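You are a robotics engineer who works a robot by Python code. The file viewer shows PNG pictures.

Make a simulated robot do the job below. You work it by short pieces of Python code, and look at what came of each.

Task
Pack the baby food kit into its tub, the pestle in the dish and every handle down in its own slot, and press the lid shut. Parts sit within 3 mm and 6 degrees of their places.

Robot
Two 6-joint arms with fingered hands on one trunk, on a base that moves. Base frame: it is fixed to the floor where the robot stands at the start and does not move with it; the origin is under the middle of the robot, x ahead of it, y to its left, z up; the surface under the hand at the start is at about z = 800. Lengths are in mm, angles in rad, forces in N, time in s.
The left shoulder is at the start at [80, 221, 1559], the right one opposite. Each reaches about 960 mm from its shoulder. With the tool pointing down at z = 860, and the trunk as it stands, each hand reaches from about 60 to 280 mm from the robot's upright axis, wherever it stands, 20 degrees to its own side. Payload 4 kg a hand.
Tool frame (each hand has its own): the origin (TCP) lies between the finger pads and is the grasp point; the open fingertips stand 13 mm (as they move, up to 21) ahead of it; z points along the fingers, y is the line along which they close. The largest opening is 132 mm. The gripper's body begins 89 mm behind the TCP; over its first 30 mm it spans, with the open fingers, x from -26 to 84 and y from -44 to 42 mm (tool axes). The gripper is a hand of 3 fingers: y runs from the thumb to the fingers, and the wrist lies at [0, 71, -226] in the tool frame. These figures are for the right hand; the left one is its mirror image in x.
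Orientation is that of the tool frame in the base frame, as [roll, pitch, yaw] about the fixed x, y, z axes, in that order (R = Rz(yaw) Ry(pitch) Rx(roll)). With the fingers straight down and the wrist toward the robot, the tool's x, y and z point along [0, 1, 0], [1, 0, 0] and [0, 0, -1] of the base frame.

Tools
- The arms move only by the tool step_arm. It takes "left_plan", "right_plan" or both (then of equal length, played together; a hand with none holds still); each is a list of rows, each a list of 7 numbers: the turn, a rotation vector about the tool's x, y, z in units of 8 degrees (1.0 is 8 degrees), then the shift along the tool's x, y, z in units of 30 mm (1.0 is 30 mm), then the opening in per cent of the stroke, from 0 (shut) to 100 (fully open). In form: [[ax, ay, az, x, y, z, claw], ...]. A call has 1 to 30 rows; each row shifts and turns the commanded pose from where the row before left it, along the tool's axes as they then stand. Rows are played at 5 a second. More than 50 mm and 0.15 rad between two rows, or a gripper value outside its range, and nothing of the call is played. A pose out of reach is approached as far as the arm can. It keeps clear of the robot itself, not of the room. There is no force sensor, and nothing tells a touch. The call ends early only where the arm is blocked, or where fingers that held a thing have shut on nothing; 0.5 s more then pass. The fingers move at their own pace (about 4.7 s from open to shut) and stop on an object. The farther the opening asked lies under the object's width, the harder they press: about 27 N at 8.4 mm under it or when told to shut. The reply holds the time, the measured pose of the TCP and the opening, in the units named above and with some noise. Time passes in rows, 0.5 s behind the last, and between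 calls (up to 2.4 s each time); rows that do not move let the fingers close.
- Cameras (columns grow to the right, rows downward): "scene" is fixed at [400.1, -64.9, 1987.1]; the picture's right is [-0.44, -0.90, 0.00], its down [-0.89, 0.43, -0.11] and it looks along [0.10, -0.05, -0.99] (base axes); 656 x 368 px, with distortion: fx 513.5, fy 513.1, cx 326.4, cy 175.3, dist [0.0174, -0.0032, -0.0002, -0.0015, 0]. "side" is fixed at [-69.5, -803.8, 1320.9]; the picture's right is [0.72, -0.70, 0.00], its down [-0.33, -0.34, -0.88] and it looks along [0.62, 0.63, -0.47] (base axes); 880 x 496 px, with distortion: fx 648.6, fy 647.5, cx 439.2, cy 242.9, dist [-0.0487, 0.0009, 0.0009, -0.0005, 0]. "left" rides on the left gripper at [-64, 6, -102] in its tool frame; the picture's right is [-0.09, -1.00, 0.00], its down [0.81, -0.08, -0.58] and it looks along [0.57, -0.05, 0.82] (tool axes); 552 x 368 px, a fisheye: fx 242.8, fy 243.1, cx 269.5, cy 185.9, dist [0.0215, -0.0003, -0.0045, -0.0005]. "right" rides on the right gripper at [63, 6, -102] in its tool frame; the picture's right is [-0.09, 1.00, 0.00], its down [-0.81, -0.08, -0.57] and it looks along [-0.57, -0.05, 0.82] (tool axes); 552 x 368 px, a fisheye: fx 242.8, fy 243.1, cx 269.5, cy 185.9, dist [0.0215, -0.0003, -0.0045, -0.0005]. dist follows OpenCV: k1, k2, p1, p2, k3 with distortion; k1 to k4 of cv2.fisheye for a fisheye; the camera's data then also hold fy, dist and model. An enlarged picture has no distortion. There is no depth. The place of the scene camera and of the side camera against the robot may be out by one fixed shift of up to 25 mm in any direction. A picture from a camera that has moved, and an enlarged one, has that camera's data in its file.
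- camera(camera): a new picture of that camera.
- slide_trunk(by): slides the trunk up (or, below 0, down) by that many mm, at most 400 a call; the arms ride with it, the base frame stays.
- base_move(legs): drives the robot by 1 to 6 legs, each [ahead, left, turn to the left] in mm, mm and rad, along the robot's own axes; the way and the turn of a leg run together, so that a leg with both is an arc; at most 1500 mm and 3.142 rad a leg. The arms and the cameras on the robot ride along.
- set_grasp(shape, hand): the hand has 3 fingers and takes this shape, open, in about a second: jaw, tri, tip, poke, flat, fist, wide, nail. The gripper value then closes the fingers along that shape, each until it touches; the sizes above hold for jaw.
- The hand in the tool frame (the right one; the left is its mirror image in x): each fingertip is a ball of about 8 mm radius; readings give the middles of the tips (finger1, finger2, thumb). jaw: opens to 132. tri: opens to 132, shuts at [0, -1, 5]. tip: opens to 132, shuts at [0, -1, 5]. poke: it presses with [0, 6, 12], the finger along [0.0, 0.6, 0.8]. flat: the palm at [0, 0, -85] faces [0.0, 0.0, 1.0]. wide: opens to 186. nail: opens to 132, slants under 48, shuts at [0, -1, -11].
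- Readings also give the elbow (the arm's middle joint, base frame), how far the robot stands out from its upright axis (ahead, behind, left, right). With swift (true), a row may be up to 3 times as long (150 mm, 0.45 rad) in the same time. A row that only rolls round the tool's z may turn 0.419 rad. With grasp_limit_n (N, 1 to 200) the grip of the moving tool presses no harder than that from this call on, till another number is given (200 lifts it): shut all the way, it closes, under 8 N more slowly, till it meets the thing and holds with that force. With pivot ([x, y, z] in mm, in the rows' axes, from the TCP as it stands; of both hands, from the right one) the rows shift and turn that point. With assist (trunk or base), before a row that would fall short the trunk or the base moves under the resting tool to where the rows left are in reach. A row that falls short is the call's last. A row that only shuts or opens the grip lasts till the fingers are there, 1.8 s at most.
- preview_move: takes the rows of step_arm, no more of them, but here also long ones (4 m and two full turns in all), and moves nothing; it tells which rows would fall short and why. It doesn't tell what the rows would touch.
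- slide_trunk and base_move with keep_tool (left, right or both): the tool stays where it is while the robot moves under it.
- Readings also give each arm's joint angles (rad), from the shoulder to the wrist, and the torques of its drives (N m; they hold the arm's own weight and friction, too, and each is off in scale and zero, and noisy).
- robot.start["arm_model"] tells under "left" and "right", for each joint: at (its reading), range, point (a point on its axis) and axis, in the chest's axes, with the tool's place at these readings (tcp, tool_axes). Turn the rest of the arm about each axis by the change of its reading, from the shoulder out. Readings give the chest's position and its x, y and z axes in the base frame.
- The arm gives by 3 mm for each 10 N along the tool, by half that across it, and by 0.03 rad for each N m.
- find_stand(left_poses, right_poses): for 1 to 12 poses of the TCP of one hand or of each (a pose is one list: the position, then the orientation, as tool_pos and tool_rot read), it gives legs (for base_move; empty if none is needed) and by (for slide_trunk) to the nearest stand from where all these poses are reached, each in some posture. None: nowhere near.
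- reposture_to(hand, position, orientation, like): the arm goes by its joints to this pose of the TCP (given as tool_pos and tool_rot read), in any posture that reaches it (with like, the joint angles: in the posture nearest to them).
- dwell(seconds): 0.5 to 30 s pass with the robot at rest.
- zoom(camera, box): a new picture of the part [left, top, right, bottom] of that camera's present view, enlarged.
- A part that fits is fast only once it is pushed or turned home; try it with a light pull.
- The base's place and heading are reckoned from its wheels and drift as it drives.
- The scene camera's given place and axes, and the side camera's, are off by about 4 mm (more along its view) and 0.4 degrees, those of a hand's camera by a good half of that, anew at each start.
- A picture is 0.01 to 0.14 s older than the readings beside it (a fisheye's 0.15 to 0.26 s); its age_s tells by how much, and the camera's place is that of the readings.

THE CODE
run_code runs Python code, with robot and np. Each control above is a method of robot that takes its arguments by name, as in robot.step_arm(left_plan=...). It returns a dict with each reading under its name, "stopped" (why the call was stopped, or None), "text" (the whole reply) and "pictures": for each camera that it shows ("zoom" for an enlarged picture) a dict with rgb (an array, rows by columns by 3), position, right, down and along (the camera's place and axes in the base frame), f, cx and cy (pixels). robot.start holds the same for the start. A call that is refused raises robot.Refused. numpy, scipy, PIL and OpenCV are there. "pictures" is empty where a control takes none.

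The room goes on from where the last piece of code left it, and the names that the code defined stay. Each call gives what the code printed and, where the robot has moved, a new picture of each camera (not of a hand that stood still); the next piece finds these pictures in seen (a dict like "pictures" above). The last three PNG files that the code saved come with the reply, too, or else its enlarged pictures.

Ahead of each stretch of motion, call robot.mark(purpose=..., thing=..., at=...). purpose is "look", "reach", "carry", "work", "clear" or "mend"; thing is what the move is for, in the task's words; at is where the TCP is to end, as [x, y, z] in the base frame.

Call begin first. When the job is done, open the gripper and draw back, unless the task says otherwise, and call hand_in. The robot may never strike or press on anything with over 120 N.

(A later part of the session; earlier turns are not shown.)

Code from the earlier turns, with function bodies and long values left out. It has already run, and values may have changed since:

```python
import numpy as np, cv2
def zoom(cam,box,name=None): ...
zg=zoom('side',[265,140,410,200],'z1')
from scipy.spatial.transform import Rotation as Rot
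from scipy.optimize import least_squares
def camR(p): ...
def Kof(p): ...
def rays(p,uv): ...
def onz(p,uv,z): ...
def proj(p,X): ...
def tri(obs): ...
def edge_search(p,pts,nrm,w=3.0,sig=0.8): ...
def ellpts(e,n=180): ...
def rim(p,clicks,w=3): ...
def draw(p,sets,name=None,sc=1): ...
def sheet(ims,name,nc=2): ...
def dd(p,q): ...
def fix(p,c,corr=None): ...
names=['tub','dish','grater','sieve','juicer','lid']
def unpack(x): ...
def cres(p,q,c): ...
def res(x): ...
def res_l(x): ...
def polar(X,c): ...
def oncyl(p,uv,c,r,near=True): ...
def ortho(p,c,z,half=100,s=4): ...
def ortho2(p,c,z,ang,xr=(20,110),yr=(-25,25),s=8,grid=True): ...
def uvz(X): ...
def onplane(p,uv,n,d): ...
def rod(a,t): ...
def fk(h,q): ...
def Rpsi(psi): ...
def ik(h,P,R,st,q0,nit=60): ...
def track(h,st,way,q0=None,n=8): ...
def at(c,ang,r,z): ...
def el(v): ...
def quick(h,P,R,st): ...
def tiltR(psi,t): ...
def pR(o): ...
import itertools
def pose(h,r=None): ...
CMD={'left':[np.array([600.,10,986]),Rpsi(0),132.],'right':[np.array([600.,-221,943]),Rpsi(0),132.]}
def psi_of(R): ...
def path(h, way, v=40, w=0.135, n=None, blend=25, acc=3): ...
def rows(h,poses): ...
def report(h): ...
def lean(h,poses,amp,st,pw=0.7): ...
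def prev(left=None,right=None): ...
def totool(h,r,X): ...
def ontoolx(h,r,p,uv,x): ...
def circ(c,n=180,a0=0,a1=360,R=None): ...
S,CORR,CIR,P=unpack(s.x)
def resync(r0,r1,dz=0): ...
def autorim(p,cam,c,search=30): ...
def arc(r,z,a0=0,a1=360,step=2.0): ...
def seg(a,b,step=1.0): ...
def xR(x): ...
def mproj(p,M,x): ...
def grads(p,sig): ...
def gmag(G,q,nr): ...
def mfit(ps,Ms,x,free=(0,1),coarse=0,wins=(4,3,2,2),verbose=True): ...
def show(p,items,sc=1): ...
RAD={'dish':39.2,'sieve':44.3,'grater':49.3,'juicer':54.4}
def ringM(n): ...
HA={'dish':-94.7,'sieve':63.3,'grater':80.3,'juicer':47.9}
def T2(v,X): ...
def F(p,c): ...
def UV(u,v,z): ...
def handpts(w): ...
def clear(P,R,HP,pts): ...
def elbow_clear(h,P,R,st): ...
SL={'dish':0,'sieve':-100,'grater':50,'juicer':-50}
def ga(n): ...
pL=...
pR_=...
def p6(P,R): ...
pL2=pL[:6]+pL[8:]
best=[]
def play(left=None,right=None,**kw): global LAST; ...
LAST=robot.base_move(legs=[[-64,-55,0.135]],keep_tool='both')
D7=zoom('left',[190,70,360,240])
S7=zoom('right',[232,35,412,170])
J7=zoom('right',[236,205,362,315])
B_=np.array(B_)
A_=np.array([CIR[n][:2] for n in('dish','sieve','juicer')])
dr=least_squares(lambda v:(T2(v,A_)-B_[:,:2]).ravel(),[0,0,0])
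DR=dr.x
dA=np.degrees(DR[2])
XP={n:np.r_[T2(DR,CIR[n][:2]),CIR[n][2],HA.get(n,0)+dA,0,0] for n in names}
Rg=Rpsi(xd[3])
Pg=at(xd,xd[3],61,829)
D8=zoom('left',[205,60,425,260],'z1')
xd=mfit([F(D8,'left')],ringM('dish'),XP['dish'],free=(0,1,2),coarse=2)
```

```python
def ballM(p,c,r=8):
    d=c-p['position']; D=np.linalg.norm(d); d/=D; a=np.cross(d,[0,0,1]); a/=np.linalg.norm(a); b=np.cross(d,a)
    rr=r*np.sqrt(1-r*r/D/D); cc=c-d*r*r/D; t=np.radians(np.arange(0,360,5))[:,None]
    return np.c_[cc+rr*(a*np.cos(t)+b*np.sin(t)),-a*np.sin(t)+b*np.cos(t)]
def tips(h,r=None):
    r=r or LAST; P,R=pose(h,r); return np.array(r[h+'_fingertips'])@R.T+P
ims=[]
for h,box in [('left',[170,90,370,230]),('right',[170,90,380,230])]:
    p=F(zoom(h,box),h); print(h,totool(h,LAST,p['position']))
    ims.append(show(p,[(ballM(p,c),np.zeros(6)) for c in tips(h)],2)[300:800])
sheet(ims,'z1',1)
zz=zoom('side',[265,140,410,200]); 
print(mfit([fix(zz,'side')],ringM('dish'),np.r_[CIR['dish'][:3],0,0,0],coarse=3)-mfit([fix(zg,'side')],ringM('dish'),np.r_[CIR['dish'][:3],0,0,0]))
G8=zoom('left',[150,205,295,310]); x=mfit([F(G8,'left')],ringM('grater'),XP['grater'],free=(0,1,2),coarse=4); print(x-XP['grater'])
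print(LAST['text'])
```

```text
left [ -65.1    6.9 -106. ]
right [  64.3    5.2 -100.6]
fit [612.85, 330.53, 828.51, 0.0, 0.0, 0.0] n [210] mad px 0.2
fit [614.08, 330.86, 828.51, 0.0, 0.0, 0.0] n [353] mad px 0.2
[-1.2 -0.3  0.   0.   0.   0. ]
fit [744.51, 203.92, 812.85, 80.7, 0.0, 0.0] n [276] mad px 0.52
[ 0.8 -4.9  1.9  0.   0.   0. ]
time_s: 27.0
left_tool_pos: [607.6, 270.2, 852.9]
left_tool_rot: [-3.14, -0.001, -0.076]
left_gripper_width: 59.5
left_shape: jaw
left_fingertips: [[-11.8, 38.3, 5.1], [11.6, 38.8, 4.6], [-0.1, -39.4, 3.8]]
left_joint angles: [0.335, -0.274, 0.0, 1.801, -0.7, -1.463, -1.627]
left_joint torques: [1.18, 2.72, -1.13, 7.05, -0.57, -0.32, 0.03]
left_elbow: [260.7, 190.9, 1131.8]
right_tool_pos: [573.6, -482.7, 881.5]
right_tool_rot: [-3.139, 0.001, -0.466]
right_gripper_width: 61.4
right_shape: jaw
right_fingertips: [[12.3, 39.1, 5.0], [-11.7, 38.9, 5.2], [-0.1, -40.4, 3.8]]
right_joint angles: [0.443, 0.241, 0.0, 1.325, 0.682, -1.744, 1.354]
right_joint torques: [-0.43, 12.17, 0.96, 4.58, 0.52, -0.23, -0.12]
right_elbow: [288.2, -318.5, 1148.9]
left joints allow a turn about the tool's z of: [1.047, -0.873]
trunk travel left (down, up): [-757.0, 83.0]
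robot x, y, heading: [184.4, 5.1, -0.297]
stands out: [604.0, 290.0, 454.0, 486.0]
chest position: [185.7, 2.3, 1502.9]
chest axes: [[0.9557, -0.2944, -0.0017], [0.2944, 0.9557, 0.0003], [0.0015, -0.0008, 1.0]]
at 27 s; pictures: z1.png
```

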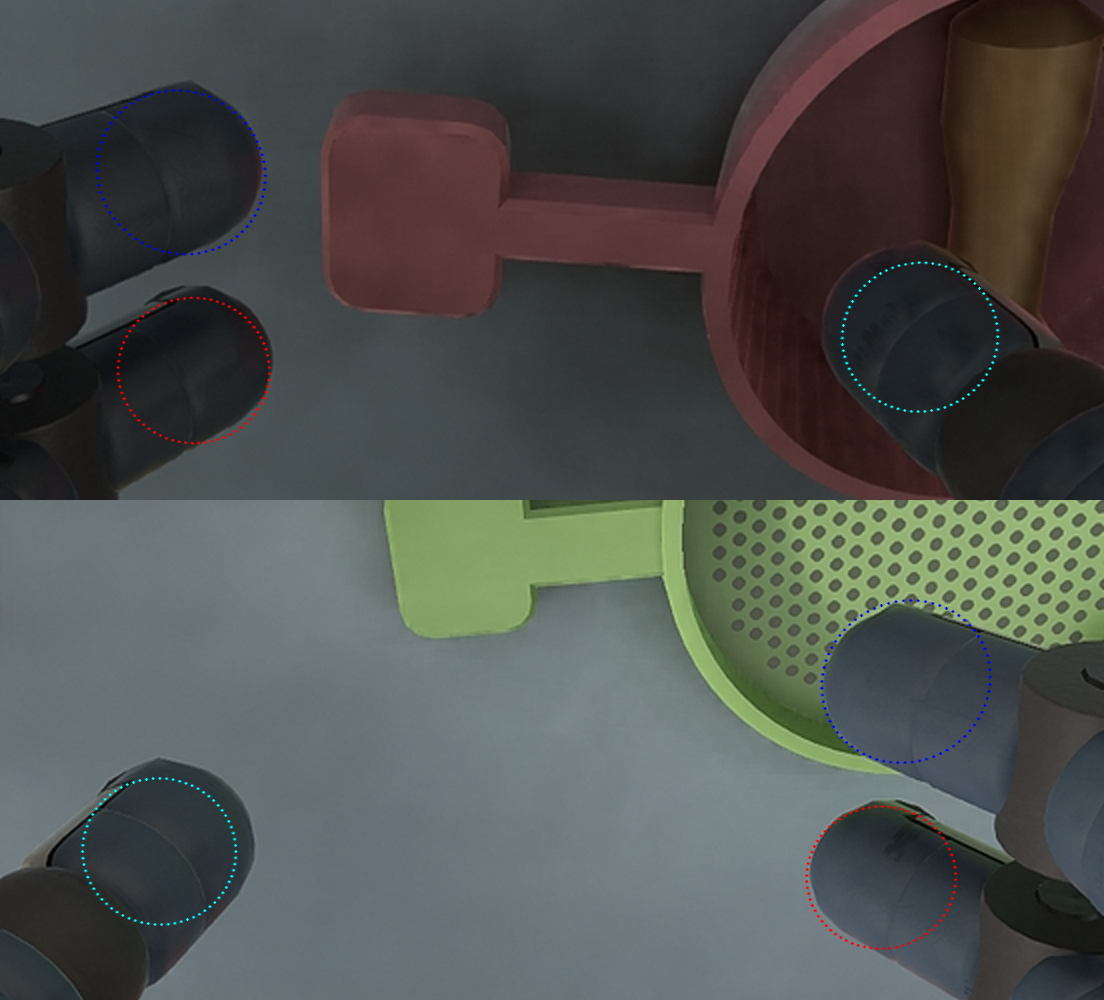

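```python
xd[3]=-94.55; XP['dish']=xd; Rg=Rpsi(xd[3]); Pg=at(xd,xd[3],59.9,828.2)+Rg@[0.5,0,0]
err=pose('left')[0]-CMD['left'][0]
robot.mark(purpose='reach',thing='dish',at=Pg.tolist())
pl=path('left',[(Pg-err,Rg,59)],v=12,acc=2)+[(Pg-err,Rg,30)]
play(pl,grasp_limit_n=12)
D9=zoom('left',[190,60,440,260],'z1')
x=mfit([F(D9,'left')],ringM('dish'),XP['dish'],free=(0,1,2,4,5),coarse=2)
sheet([ortho2(F(D9,'left'),x,x[2],x[3],(-45,100),(-45,45),8)],'z2',1)
```

```text
left pos [608.1 269.3 828.4] psi -94.41 dP [-2.   0.4 -0.9] dR [0.02, -0.06, 0.14] w 46.9 [[-12.3, 30.8, 5.3], [12.0, 31.7, 4.9], [-0.1, -30.5, 2.4]] 
  q [0.33, -0.257, 0.0, 1.712, -0.703, -1.412, -1.576] tq [1.32, 3.28, -0.79, 7.43, -0.62, -0.46, -0.06]
fit [613.13, 327.51, 828.33, -94.55, -0.25, 0.02] n [293] mad px 0.2
at 29 s; pictures: scene, left, side, z1.png, z2.png
```

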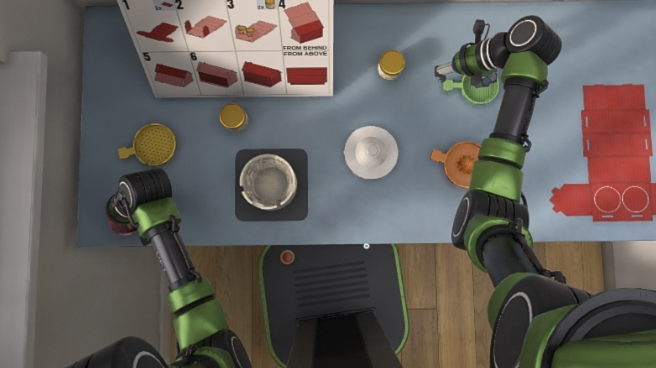

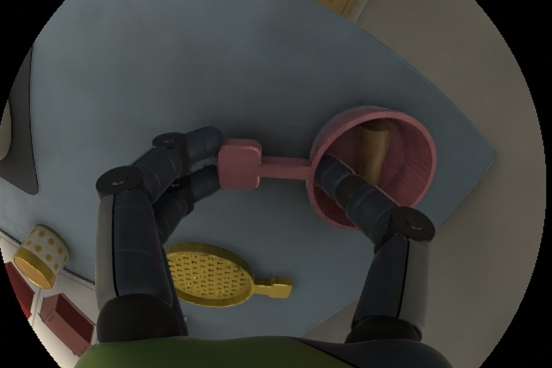

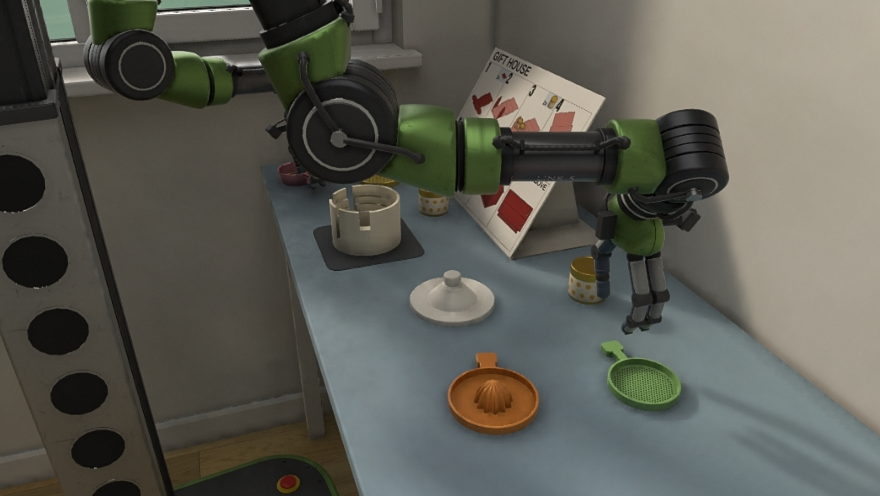

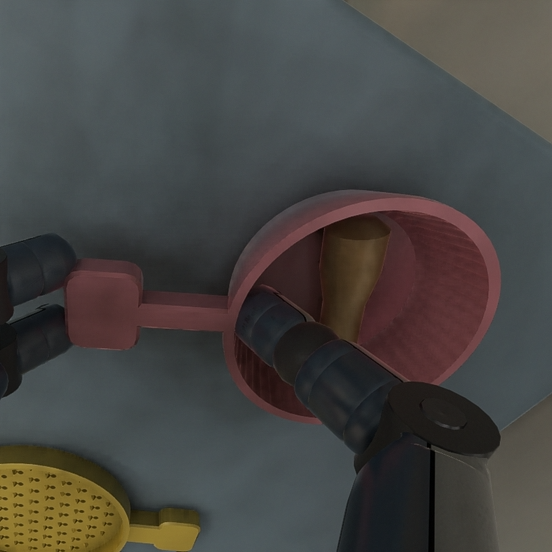

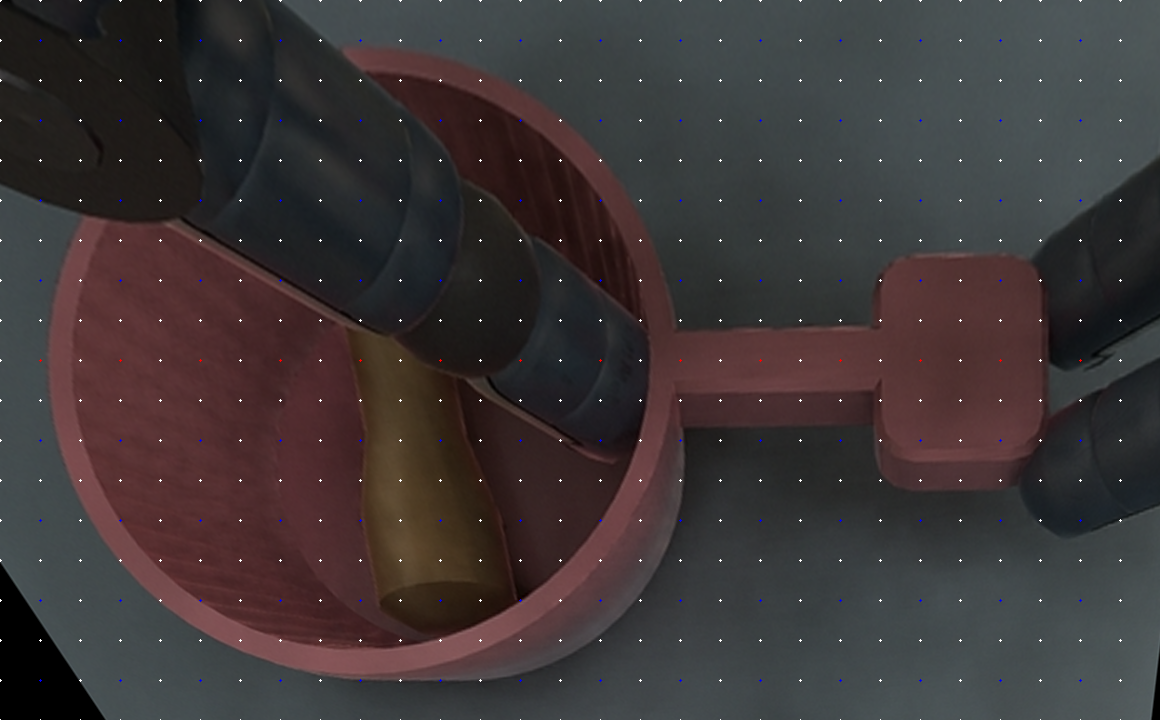

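```python
x[3]=-94.35
def inhand(h,x): P,R=pose(h); return R.T@(x[:3]-P),R.T@xR(x)
def partpose(h,H):
    P,R=pose(h); Rp=R@H[1]; yaw=np.arctan2(Rp[1,0],Rp[0,0]); t=np.degrees(Rot.from_matrix(Rp@rod([0,0,1],-yaw)).as_rotvec())
    return np.r_[P+R@H[0],np.degrees(yaw),t[:2]]
def handfor(H,x): R=xR(x)@H[1].T; return np.array(x[:3])-R@H[0],R
H=inhand('left',x); print(H[0])
T=XP['tub']
P1,R1_=handfor(H,np.r_[T[:2],926,T[3],0,0])
Pc,Rc,g=CMD['left']
pl=path('left',[(Pc+[0,0,45],Rc,g),((Pc+P1)/2*[1,1,0]+[15,-5,932],Rpsi(-140),g),(P1,R1_,g)],v=32,w=.12,blend=60)
robot.mark(purpose='carry',thing='dish',at=[P1[0],P1[1],837])
play(pl)
Q=zoom('left',[190,50,460,280],'z1')
```

```text
[  0.5 -58.4   0.1]
left pos [485.3  -0.3 926.5] psi -179.32 dP [ 0.  -1.1  0.7] dR [0.17, 0.18, 0.04] w 46.9 [[-11.6, 31.5, 5.5], [12.2, 31.4, 4.8], [-0.1, -30.5, 2.4]] 
  q [-0.845, -0.464, 0.0, 2.145, -0.644, -1.396, -1.963] tq [1.15, 0.14, -1.06, 8.97, -0.58, -0.04, -0.06]
at 33 s; pictures: scene, left, side, z1.png
```

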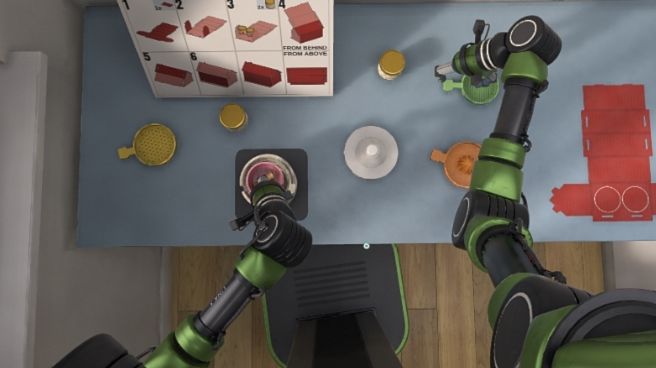

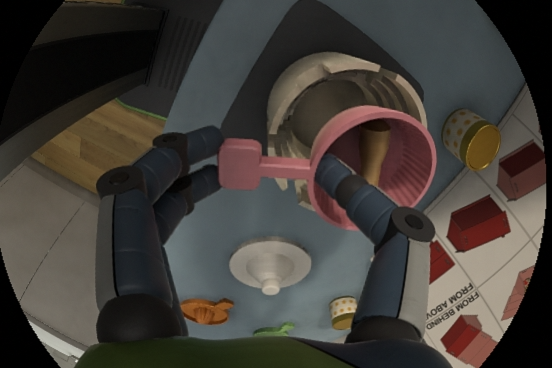

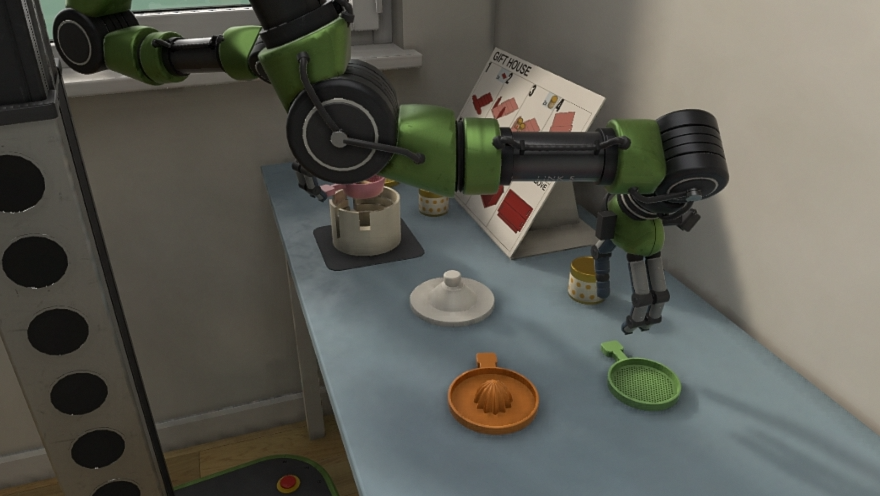

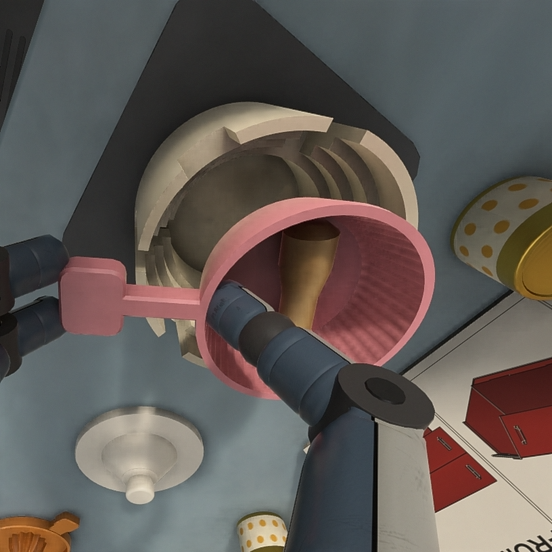

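```python
SW={'dish':10,'sieve':14,'grater':18,'juicer':22}
def rotM(M,a): R=rod([0,0,1],np.radians(a)); return np.c_[M[:,:3]@R.T,M[:,3:]@R.T]
def tubM():
    M=np.r_[arc(60.1,0,step=1.2),arc(55.6,0,step=1.2)]; keep=np.ones(len(M),bool); S=[]
    for n,a in SL.items():
        L=rotM(M,-a); w=SW[n]/2; keep&=~((L[:,0]>0)&(abs(L[:,1])<w+.6))
        for sg in(-1,1): S.append(rotM(seg((np.sqrt(55.6**2-w*w)+.6,sg*w,0),(np.sqrt(60.1**2-w*w)-.6,sg*w,0),.4),a))
    return np.r_[M[keep],np.concatenate(S)]
TM=tubM()
def partM(n):
    z=0 if n=='dish' else -2; w=SW[n]/2-1; S=[ringM(n)]
    for sg in(-1,1): S+=[seg((RAD[n]+1.5,sg*w,z-.8),(63,sg*w,z-.8),.8),seg((69.5,sg*13,z-1),(80.5,sg*13,z-1),.8)]
    return np.concatenate(S)
def visible(p,M,xm,occ,h=None):
    X=M[:,:3]@xR(xm).T+xm[:3]; o=p['position']; ok=np.ones(len(M),bool)
    if occ:
        n,x=occ; Xl=(X-x[:3])@xR(x); ol=(o-x[:3])@xR(x); ht={'dish':30,'lid':8}.get(n,12)
        for z in np.linspace(0,-ht,7):
            t=(z-ol[2])/(Xl[:,2]-ol[2]); Y=ol+(Xl-ol)*t[:,None]; r=RAD[n]+(z*.24 if n=='dish' else 0)
            hit=np.hypot(Y[:,0],Y[:,1])<r+.8
            if z>=-12 and n!='lid': hit|=((Y[:,0]>0)&(Y[:,0]<87)&(abs(Y[:,1])<np.where(Y[:,0]>63,14,SW[n]/2)))
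            ok&=~(hit&(t<1)&(t>0))
    if h:
        P,R=pose(h); HP=handpts(LAST[h+'_gripper_width']); HP=HP[HP[:,3]>0]; Cc=HP[:,:3]@R.T+P-o; d=X-o; L=np.linalg.norm(d,axis=1); d/=L[:,None]
        t=d@Cc.T; dist=np.sqrt(np.maximum((Cc**2).sum(1)[None]-t*t,0)); ok&=~((dist<HP[:,3]+1.5)&(t<L[:,None])).any(1)
    return M[ok]
def rel(x,t,n):
    a=t[3]+SL.get(n,0); d=rod([0,0,1],np.radians(a)).T@(x[:3]-t[:3]); da=(x[3]-a+180)%360-180
    print('  part-tub: along %.2f across %.2f z %.2f yaw %.2f neck %.2f tilt'%(*d,da,d[1]+58*np.radians(da)),np.round(x[4:]-t[4:],2).tolist())
def measure(h,n,box,coarse=4):
    global H,T
    p=F(zoom(h,box),h); x=partpose(h,H); M=visible(p,partM(n),x,None,h)
    x=mfit([p],M,x,free=range(6),wins=(5,4,3,2,2,1.5)); H2=inhand(h,x); print('  slip',np.round(H2[0]-H[0],2).tolist(),np.round(np.degrees(Rot.from_matrix(H2[1]@H[1].T).as_rotvec()),2).tolist()); H=H2
    Mt=visible(p,TM,T,(n,x),h); t=mfit([p],Mt,T,free=(0,1,2,3),coarse=coarse,verbose=False); Mt=visible(p,TM,t,(n,x),h); t=mfit([p],Mt,t,free=(0,1,2,3),wins=(2,1.5,1.5)); T=t
    rel(x,t,n); return x,show(p,[(M,x),(Mt,t)],2)
def measure_fixed(n,x,cams=('scene','side')):
    ps=[F(zoom(c,{'scene':[228,140,310,225],'side':[310,165,420,262]}[c]),c) for c in cams]
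    Mt=[visible(p,TM,XP['tub'],(n,x)) for p in ps]; t=mfit(ps,Mt,XP['tub'],free=(0,1,2,3))
    y=mfit(ps,partM(n),x+t-T,free=(0,1,2,3),coarse=2); rel(y,t,n)
    return [show(p,[(partM(n),y),(m,t)]) for p,m in zip(ps,Mt)]
x,im=measure('left','dish',[205,40,445,240]); sheet([im],'z1',1)
sheet(measure_fixed('dish',x),'z2')
```

```text
fit [543.52, -0.5, 925.65, -178.93, 0.46, 0.41] n [355] mad px 0.11
  slip [0.34, 0.22, 0.85] [-0.22, -0.29, -0.33]
fit [543.64, -3.1, 883.54, 180.37, 0.0, 0.0] n [261] mad px 0.3
  part-tub: along 0.11 across -2.60 z 42.11 yaw 0.70 neck -1.89 tilt [0.46, 0.41]
fit [543.7, 1.05, 884.19, 180.76, 0.0, 0.0] n [398, 356] mad px 0.2
fit [542.51, 1.97, 925.74, -178.98, 0.46, 0.41] n [245, 144] mad px 0.21
  part-tub: along 1.17 across -0.94 z 41.55 yaw 0.25 neck -0.68 tilt [0.46, 0.41]
at 33 s; pictures: z1.png, z2.png
```

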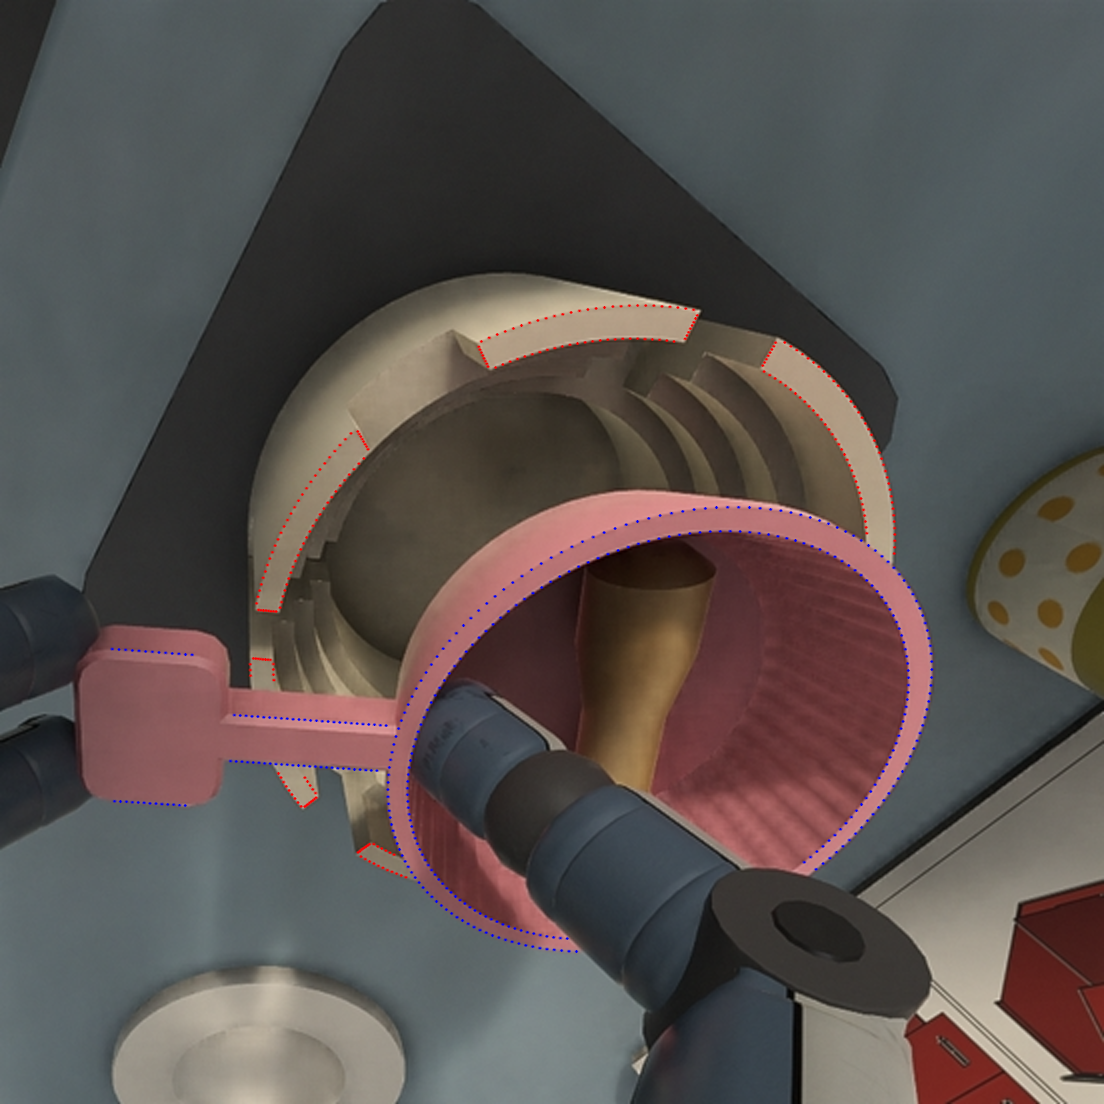

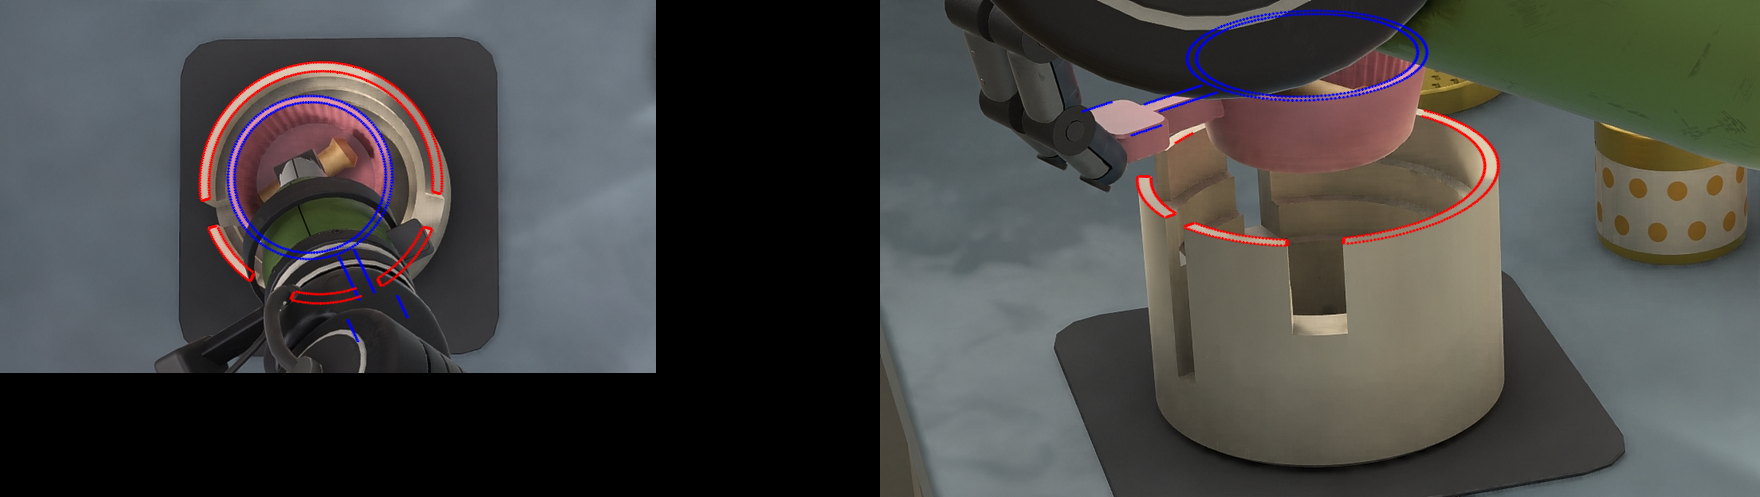

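```python
r=robot.zoom(camera='left',box=[205,40,445,240]); print(r['text'],r.get('taken'),r['pictures']['zoom']['age_s'],LAST['time_s'])
LAST=robot.dwell(seconds=0.5); report('left')
x,im=measure('left','dish',[205,40,445,240]); _=measure_fixed('dish',x)
```

```text
1.71 times; it has an f, cx and cy of its own None 0.202 33.2
left pos [485.5  -0.4 926.7] psi -179.21 dP [ 0.2 -1.2  0.9] dR [0.06, 0.31, 0.16] w 46.9 [[-11.6, 31.5, 5.5], [12.2, 31.4, 4.8], [-0.1, -30.5, 2.4]] 
  q [-0.843, -0.464, 0.0, 2.147, -0.641, -1.395, -1.965] tq [1.57, -0.59, -1.09, 7.55, -0.59, -0.17, 0.02]
fit [543.73, -0.5, 925.67, -178.91, 0.38, 0.47] n [356] mad px 0.12
  slip [0.02, -0.02, 0.05] [0.06, -0.03, 0.09]
fit [545.16, -0.94, 883.6, 180.74, 0.0, 0.0] n [267] mad px 0.3
  part-tub: along 1.42 across -0.45 z 42.07 yaw 0.35 neck -0.09 tilt [0.38, 0.47]
fit [543.7, 1.06, 884.18, 180.71, 0.0, 0.0] n [391, 358] mad px 0.2
fit [542.3, 1.46, 926.11, -178.72, 0.38, 0.47] n [248, 138] mad px 0.21
  part-tub: along 1.40 across -0.41 z 41.92 yaw 0.57 neck 0.17 tilt [0.38, 0.47]
at 34 s; pictures: scene, side, 123_zoom.png, 124_zoom.png, 125_zoom.png
```

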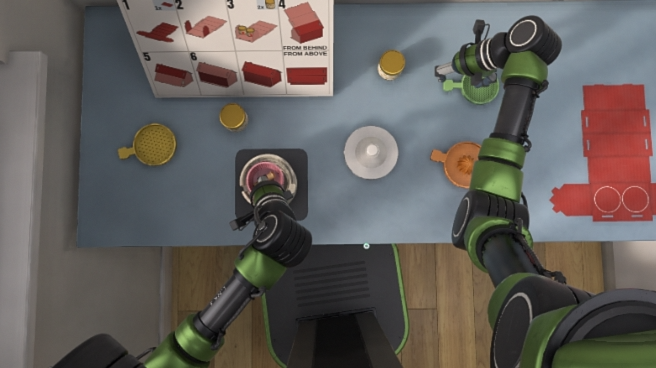

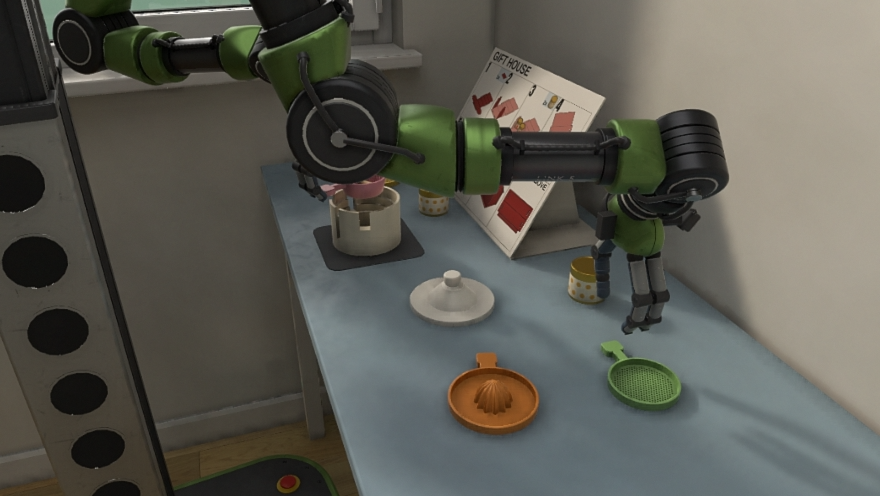

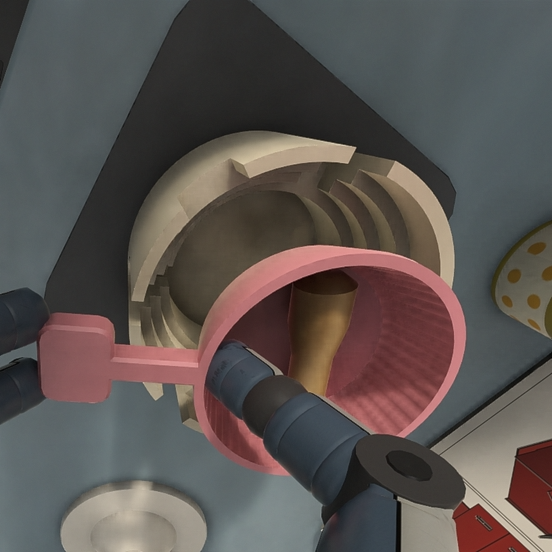

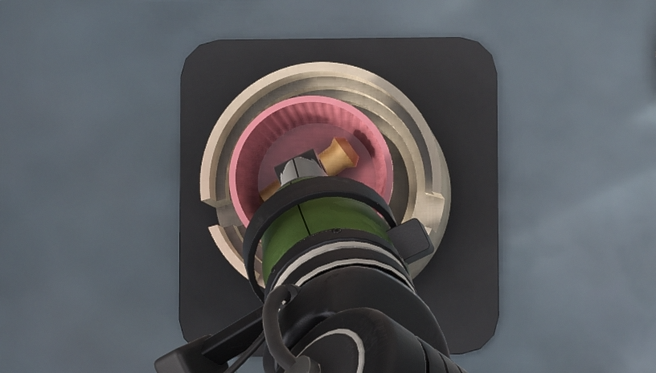

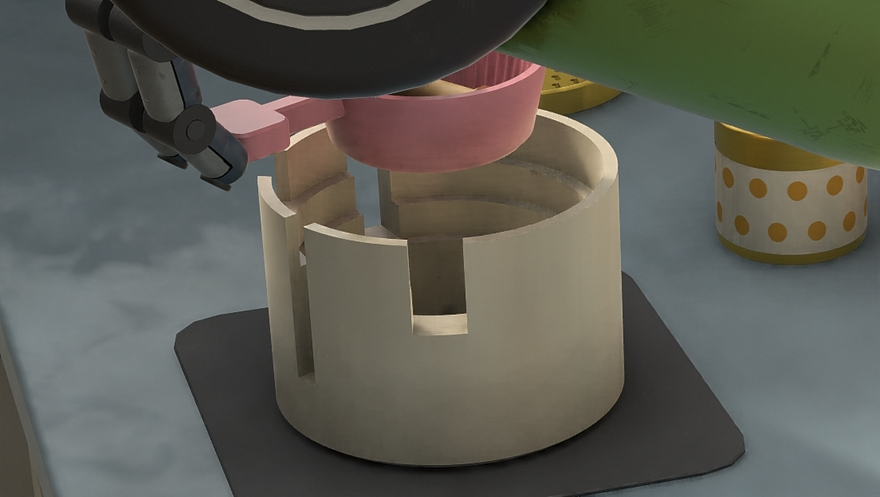

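```python
def servo(h,n,x,zrel,v=10,settle=2,k=1.0,off=(0,0)):
    a=T[3]+SL.get(n,0); xt=np.r_[T[:2]+off,T[2]+zrel,a,0,0]
    P,R=pose(h); dR=Rot.from_rotvec(k*Rot.from_matrix(xR(xt)@xR(x).T).as_rotvec()).as_matrix()
    d=(xt[:3]-x[:3])*[k,k,1]
    Pn=x[:3]+d+dR@(P-x[:3]); Pc,Rc,g=CMD[h]
    pl=path(h,[(Pc+Pn-P,dR@Rc,g)],v=v,acc=2)
    return pl+[pl[-1]]*settle
play(servo('left','dish',x,13))
x,im=measure('left','dish',[205,40,465,260]); sheet([im],'z1',1); _=measure_fixed('dish',x)
```

```text
left pos [486.3   1.8 897.9] psi -179.72 dP [-0.4  1.1  1.6] dR [0.04, 0.02, -0.01] w 46.9 [[-11.6, 31.5, 5.5], [12.2, 31.4, 4.8], [-0.1, -30.5, 2.4]] 
  q [-0.84, -0.469, 0.0, 2.061, -0.661, -1.307, -1.913] tq [1.31, -0.24, -1.29, 6.74, -0.68, -0.04, 0.01]
fit [545.37, 0.3, 896.99, -179.45, -0.08, -0.37] n [355] mad px 0.11
  slip [0.87, -0.82, 0.67] [0.08, 0.06, 0.03]
fit [544.91, -0.92, 882.73, 180.76, 0.0, 0.0] n [429] mad px 0.11
  part-tub: along -0.47 across -1.22 z 14.26 yaw -0.21 neck -1.43 tilt [-0.08, -0.37]
fit [543.67, 1.07, 884.21, 180.8, 0.0, 0.0] n [421, 347] mad px 0.2
fit [544.48, 2.0, 897.35, -179.77, -0.08, -0.37] n [260, 363] mad px 0.21
  part-tub: along -0.82 across -0.92 z 13.14 yaw -0.57 neck -1.50 tilt [-0.08, -0.37]
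at 35 s; pictures: scene, left, side, z1.png
```

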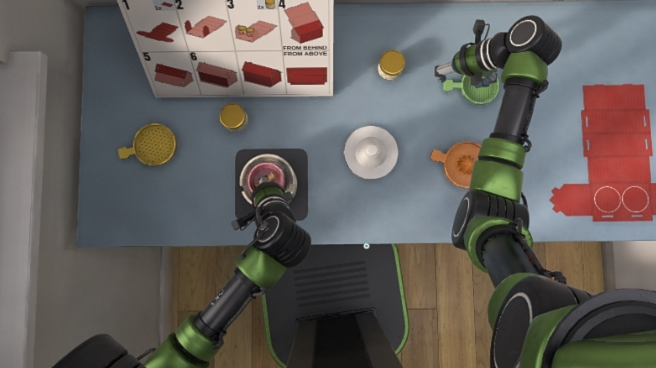

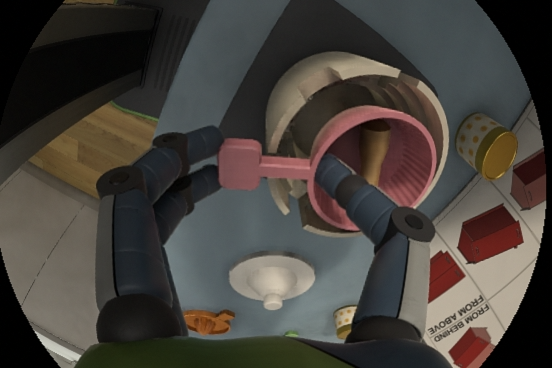

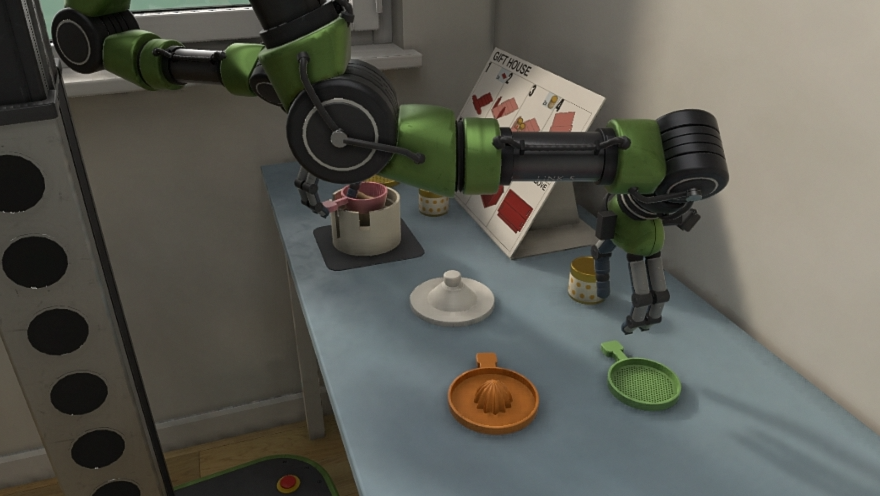

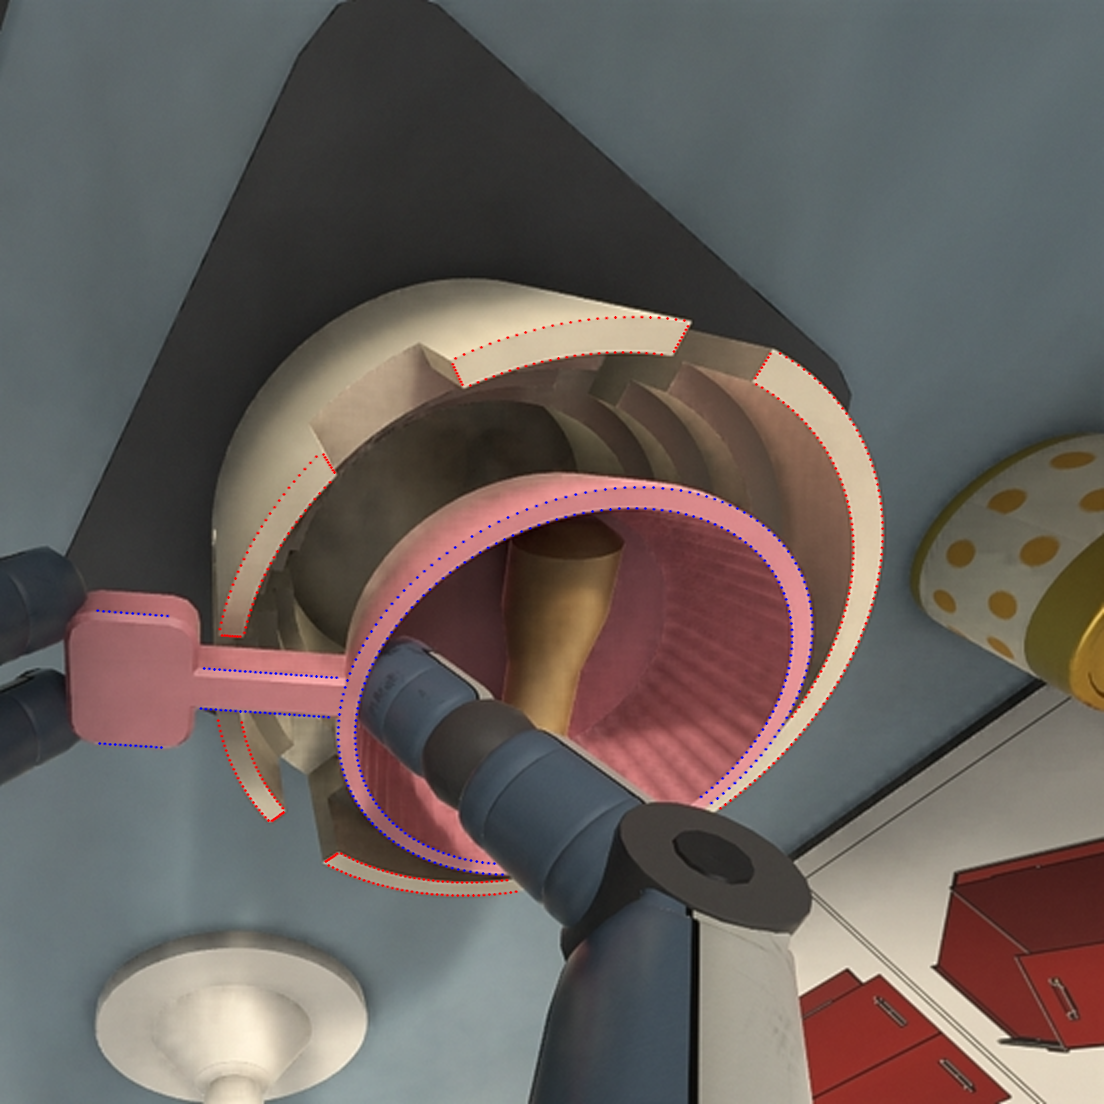

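```python
def nudge(h,d,yaw=0,v=6,settle=2,about=None,g=None):
    Pc,Rc,g0=CMD[h]; dR=rod([0,0,1],np.radians(yaw)); c=Pc if about is None else np.array(about)
    pl=path(h,[(c+dR@(Pc-c)+d,dR@Rc,g0 if g is None else g)],v=v,acc=2); return pl+[pl[-1]]*settle
play(nudge('left',[-0.6,-1.4,-1.5],yaw=0.3))
x,im=measure('left','dish',[205,40,465,260],coarse=2); sheet([im],'z1',1); _=measure_fixed('dish',x)
```

```text
left pos [486.8  -0.6 893.7] psi -179.32 dP [ 0.7  0.1 -1.1] dR [0.15, 0.08, 0.1] w 46.9 [[-11.6, 31.5, 5.5], [12.2, 31.4, 4.8], [-0.1, -30.5, 2.4]] 
  q [-0.848, -0.463, 0.0, 2.051, -0.665, -1.316, -1.897] tq [0.59, 0.49, -1.27, 7.24, -0.66, -0.26, 0.09]
fit [545.47, -1.36, 895.0, -179.0, -0.01, -0.28] n [353] mad px 0.11
  slip [-0.32, 0.38, -2.27] [-0.04, 0.05, -0.05]
fit [545.75, -1.33, 883.28, 180.81, 0.0, 0.0] n [447] mad px 0.11
  part-tub: along 0.29 across 0.03 z 11.72 yaw 0.19 neck 0.22 tilt [-0.01, -0.28]
fit [543.68, 1.06, 884.21, 180.7, 0.0, 0.0] n [412, 369] mad px 0.2
fit [543.35, 0.63, 895.27, -179.25, -0.01, -0.28] n [253, 352] mad px 0.2
  part-tub: along 0.34 across 0.42 z 11.06 yaw 0.05 neck 0.48 tilt [-0.01, -0.28]
at 36 s; pictures: scene, side, z1.png
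```

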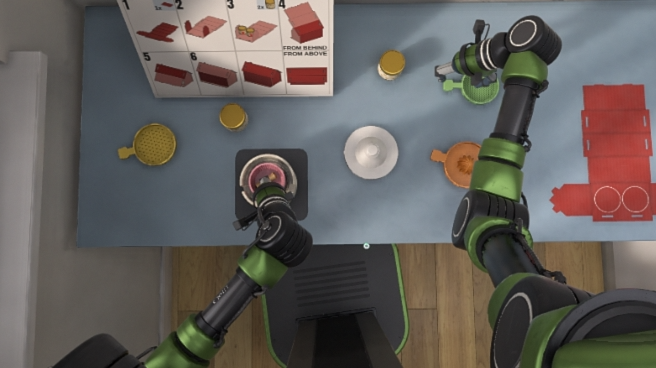

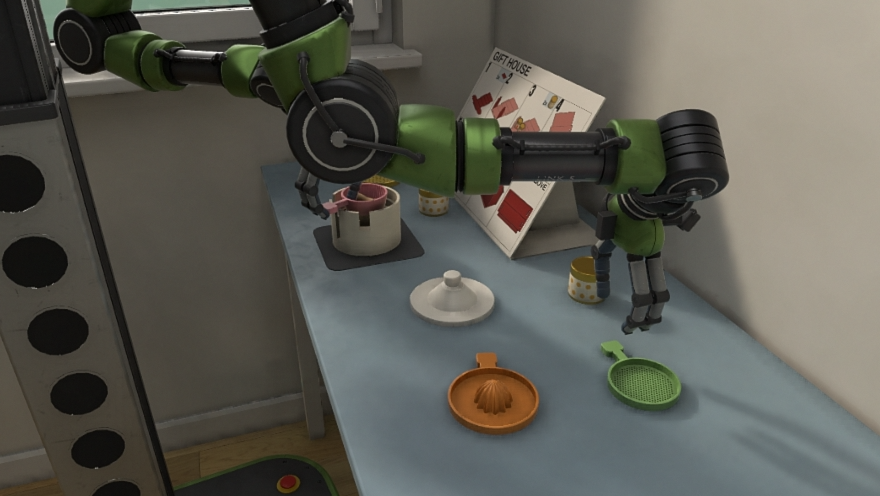

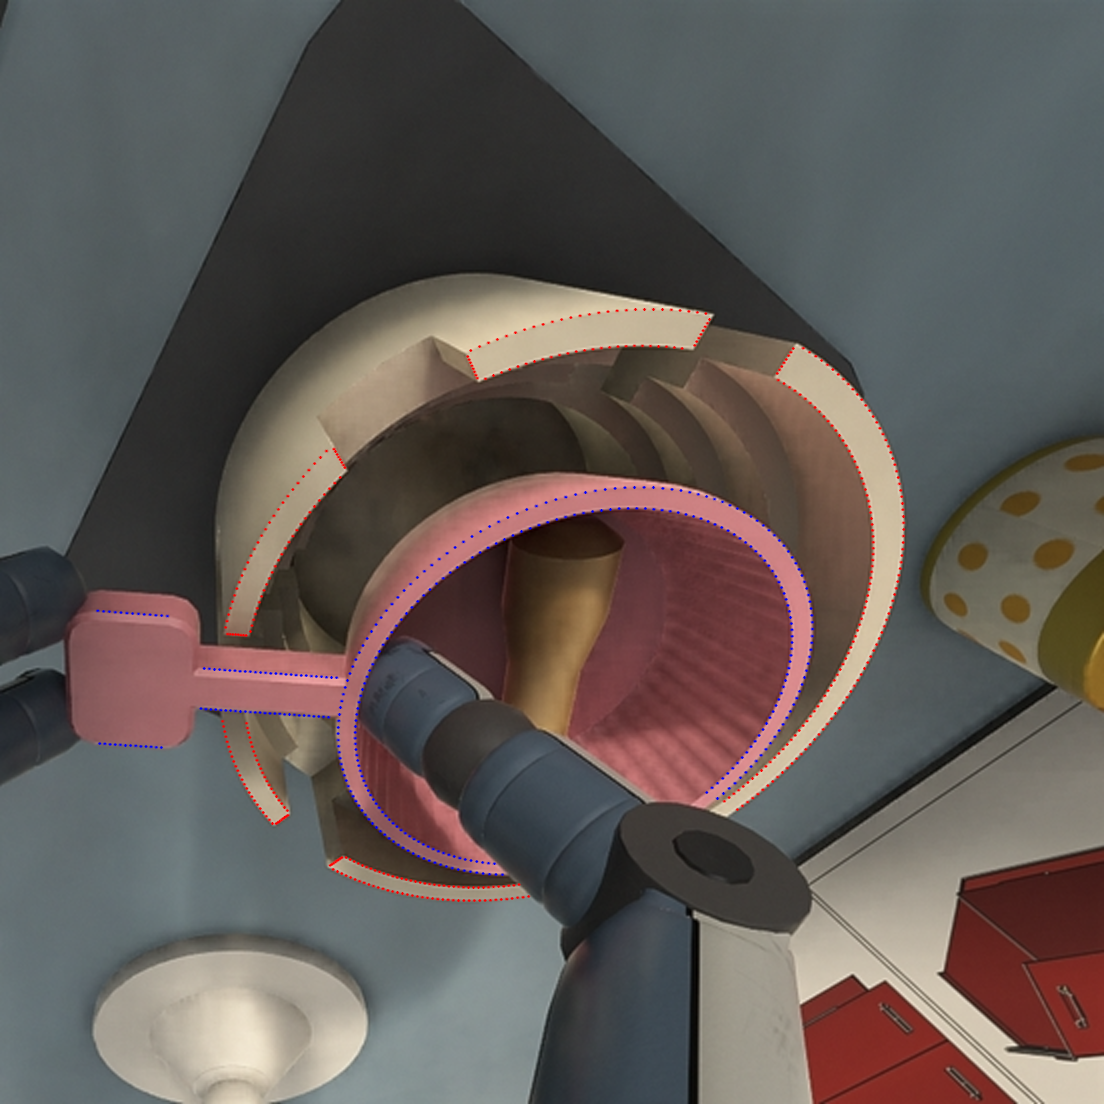

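```python
play(nudge('left',[0.25,0.2,-14],v=5))
x,im=measure('left','dish',[205,40,475,280],coarse=2); sheet([im],'z1',1)
```

```text
left pos [485.5  -2.2 880.2] psi -179.26 dP [-0.9 -1.7 -0.6] dR [0.15, 0.08, 0.15] w 46.9 [[-11.6, 31.5, 5.5], [12.2, 31.4, 4.8], [-0.1, -30.5, 2.4]] 
  q [-0.846, -0.459, 0.0, 2.009, -0.67, -1.285, -1.873] tq [0.8, -0.22, -0.83, 7.29, -0.57, -0.15, 0.15]
fit [544.72, -1.26, 881.75, -178.84, 0.03, -0.27] n [358] mad px 0.11
  slip [-1.63, -0.57, -0.25] [-0.01, -0.05, -0.1]
fit [544.49, -0.99, 883.83, 180.74, 0.0, 0.0] n [462] mad px 0.11
  part-tub: along -0.22 across 0.27 z -2.08 yaw 0.42 neck 0.70 tilt [0.03, -0.27]
at 37 s; pictures: scene, left, side, z1.png
```

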